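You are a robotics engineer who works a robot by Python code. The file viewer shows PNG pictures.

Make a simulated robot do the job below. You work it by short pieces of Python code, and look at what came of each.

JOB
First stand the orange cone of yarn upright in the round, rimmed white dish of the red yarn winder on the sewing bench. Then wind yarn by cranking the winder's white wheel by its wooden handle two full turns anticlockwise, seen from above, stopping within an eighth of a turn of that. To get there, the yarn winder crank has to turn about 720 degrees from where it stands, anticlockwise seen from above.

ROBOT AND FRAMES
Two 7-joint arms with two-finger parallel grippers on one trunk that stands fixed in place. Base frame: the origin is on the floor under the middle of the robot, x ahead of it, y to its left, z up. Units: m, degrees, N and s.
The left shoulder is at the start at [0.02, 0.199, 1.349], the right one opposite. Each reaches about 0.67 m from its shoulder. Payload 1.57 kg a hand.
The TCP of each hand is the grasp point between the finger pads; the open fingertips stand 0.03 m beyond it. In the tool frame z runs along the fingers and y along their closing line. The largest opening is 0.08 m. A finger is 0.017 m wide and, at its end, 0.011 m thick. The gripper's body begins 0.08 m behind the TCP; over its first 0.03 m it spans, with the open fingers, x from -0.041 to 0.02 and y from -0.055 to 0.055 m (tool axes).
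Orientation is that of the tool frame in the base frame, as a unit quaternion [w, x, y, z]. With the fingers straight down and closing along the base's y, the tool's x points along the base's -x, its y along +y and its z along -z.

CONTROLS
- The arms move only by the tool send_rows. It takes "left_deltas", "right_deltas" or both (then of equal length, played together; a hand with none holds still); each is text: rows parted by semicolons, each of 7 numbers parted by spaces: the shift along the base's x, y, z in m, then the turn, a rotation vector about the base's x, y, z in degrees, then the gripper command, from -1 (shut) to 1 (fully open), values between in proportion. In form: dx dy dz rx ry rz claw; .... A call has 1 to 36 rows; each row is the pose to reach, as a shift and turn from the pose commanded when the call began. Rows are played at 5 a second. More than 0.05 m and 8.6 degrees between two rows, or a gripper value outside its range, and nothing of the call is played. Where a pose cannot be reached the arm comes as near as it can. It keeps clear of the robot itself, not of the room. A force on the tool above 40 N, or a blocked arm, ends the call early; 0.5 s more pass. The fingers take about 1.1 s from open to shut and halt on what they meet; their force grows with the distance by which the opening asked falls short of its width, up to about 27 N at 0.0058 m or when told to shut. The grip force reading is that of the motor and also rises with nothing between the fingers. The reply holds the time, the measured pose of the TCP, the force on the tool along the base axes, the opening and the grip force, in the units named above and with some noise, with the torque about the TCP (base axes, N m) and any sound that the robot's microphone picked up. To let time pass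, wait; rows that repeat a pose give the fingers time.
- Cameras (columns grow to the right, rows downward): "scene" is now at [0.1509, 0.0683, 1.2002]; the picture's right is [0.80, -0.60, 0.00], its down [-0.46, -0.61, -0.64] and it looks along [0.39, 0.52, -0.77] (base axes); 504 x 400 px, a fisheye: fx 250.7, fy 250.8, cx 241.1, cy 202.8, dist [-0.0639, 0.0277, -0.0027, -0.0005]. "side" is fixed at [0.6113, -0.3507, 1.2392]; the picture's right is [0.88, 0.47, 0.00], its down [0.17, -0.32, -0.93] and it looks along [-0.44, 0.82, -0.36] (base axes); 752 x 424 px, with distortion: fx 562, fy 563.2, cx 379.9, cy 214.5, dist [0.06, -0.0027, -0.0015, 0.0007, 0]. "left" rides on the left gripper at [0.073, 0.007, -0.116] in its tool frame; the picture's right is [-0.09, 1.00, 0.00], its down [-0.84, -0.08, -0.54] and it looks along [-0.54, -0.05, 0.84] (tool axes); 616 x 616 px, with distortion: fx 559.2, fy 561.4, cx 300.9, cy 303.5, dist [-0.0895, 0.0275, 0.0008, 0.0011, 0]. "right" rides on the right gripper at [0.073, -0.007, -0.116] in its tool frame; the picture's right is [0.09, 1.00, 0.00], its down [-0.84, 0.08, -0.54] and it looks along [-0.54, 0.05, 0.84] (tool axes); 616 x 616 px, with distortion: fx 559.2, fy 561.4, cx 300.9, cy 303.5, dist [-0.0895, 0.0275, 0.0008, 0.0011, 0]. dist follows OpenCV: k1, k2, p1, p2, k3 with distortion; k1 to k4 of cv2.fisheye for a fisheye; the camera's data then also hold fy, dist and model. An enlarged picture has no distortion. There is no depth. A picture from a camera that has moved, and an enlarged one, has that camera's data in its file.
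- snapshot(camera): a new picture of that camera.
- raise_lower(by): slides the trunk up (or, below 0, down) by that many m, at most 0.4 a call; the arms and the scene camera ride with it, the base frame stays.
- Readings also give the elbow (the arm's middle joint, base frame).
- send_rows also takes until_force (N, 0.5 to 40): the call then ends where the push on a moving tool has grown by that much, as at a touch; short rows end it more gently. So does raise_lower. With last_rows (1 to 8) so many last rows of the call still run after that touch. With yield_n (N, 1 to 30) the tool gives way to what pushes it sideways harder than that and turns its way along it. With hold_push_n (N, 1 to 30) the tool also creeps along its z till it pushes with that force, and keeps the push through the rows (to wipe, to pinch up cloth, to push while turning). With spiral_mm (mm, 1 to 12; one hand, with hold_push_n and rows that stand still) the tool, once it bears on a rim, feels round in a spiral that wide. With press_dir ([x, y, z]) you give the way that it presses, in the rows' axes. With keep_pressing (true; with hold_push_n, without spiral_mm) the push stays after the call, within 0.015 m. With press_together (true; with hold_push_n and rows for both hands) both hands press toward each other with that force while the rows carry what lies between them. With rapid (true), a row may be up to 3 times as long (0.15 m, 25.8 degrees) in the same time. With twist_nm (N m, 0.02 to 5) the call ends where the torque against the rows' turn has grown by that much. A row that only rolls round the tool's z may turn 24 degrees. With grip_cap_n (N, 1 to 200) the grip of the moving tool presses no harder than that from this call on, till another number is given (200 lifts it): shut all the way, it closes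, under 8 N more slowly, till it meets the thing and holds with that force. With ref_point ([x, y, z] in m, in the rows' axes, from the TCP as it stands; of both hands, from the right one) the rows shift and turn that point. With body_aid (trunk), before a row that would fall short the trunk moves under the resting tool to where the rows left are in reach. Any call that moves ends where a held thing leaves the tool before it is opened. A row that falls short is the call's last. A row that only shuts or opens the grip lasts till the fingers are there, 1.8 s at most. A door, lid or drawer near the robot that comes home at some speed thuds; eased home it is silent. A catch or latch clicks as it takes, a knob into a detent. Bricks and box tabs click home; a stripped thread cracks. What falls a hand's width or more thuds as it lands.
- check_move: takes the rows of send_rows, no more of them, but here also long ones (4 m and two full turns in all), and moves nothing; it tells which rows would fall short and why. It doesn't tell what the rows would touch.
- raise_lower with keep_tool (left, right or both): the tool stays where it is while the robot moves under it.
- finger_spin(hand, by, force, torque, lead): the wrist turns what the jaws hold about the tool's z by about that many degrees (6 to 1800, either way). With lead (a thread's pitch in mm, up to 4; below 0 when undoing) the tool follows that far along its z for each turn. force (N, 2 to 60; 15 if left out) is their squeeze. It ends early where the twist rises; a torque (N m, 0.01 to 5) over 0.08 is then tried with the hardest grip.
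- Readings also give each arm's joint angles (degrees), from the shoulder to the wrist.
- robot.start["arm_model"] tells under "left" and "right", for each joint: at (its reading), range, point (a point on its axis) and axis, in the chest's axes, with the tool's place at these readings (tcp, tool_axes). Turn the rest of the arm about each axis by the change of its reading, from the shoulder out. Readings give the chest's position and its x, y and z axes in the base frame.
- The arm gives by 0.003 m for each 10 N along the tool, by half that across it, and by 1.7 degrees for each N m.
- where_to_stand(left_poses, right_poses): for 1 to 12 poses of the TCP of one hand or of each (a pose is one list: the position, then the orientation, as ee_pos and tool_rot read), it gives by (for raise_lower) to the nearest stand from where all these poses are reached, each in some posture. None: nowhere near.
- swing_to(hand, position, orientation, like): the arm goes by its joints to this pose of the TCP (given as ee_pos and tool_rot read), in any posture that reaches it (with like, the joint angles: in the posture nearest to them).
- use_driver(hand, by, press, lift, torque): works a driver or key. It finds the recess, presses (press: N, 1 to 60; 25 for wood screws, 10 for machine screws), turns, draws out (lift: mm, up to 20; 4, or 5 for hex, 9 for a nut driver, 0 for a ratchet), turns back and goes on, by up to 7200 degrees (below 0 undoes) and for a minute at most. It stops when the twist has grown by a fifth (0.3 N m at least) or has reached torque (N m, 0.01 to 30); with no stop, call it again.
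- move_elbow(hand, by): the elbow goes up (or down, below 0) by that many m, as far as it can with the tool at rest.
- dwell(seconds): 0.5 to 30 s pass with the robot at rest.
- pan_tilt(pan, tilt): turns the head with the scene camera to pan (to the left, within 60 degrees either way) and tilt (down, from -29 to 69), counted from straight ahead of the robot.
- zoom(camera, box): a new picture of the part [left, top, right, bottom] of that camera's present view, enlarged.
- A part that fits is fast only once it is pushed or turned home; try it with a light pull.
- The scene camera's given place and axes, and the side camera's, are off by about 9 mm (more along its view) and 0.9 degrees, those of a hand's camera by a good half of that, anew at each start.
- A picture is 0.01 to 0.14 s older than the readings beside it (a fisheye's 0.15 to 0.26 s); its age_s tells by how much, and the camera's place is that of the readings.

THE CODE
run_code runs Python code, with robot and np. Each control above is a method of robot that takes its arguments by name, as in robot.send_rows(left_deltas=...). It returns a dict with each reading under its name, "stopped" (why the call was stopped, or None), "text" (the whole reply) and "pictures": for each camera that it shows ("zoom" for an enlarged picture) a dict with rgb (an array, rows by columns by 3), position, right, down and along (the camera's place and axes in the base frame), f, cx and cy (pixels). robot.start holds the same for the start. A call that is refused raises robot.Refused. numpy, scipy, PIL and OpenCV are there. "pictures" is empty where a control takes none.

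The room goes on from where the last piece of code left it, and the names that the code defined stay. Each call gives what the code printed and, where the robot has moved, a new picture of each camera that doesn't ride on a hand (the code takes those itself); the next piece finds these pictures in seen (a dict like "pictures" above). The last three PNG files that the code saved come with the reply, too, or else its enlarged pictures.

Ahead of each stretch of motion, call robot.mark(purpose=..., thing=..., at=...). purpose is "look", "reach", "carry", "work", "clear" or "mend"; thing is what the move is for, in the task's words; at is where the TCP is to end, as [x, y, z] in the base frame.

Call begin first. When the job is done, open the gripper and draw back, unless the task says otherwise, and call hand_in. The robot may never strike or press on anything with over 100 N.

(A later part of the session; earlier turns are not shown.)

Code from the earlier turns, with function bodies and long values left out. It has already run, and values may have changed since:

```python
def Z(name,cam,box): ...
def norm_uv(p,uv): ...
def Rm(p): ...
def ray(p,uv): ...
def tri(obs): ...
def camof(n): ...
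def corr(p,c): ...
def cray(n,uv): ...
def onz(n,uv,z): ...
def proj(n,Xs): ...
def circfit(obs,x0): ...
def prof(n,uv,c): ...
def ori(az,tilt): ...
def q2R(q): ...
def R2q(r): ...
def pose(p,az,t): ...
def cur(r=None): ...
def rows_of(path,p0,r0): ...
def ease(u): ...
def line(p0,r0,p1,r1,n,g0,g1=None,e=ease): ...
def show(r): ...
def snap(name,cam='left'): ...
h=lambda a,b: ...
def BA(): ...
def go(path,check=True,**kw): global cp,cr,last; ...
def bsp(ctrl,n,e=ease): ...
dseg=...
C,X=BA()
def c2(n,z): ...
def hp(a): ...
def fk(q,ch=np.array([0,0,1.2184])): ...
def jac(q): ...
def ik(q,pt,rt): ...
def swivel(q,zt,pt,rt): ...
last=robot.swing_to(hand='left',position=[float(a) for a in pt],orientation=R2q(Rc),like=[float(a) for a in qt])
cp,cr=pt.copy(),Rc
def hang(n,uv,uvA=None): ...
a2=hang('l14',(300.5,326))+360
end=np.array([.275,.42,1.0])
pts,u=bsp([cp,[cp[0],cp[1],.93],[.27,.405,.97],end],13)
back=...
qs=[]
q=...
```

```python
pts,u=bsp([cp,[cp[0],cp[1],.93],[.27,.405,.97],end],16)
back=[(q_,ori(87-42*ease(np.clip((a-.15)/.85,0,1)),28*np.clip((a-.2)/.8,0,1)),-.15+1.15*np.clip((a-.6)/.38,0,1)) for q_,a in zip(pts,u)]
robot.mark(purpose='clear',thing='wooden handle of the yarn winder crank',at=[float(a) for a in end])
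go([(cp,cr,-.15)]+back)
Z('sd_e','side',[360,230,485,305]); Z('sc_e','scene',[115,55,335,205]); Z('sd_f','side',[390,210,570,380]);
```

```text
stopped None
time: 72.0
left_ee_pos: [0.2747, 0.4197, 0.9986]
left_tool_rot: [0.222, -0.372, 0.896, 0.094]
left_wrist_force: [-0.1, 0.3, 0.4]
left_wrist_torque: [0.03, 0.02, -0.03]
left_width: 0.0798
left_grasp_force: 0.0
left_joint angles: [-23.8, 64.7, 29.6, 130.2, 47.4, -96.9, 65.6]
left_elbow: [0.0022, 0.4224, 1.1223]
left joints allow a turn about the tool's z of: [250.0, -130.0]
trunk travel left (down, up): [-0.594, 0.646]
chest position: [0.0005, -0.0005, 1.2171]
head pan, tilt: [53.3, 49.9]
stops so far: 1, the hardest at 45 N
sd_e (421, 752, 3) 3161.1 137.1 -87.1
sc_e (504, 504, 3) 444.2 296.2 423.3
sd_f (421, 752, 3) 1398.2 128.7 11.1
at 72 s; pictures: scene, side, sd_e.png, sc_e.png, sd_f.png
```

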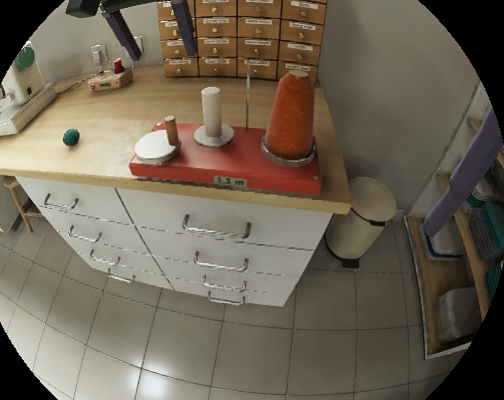

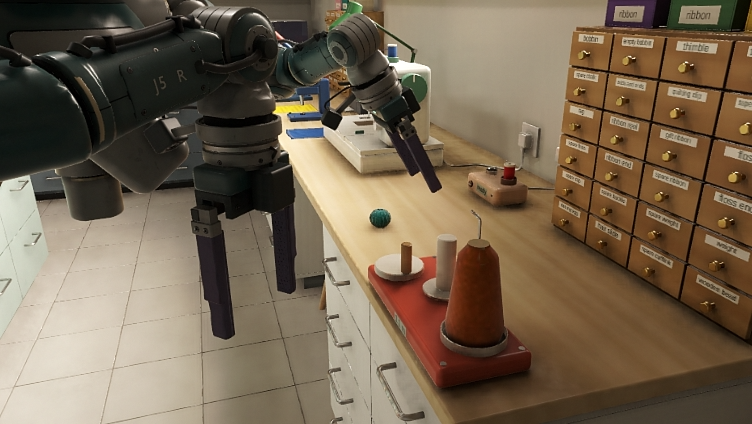

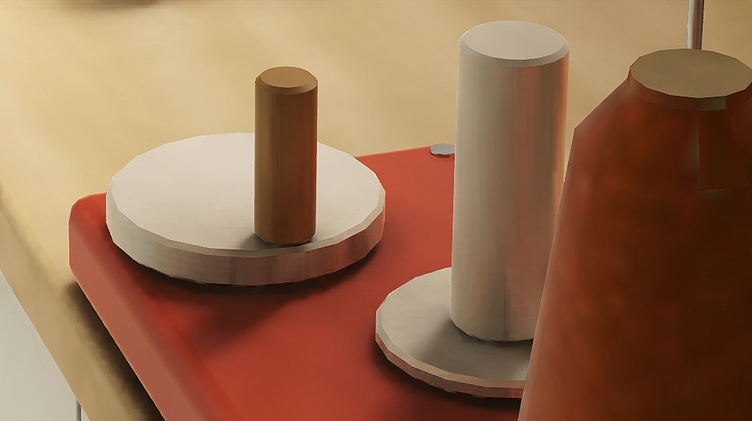

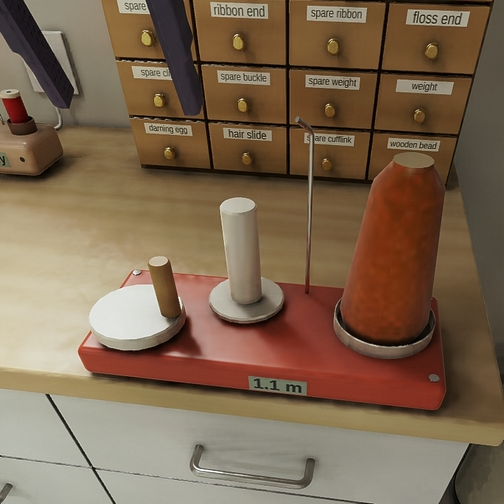

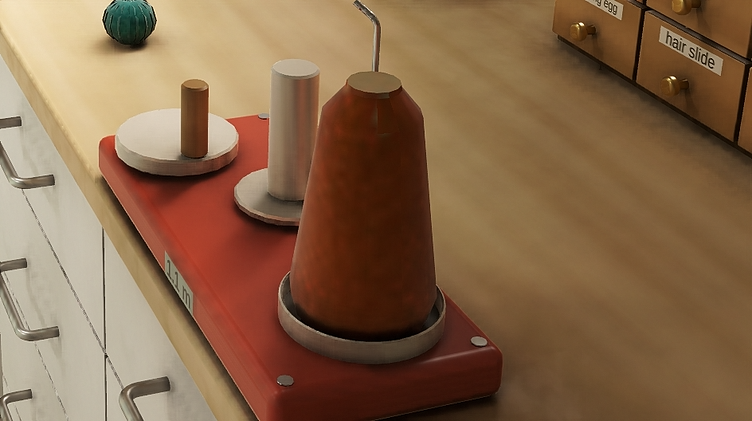

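Request:
hand_in()

```text
Handed in.
```

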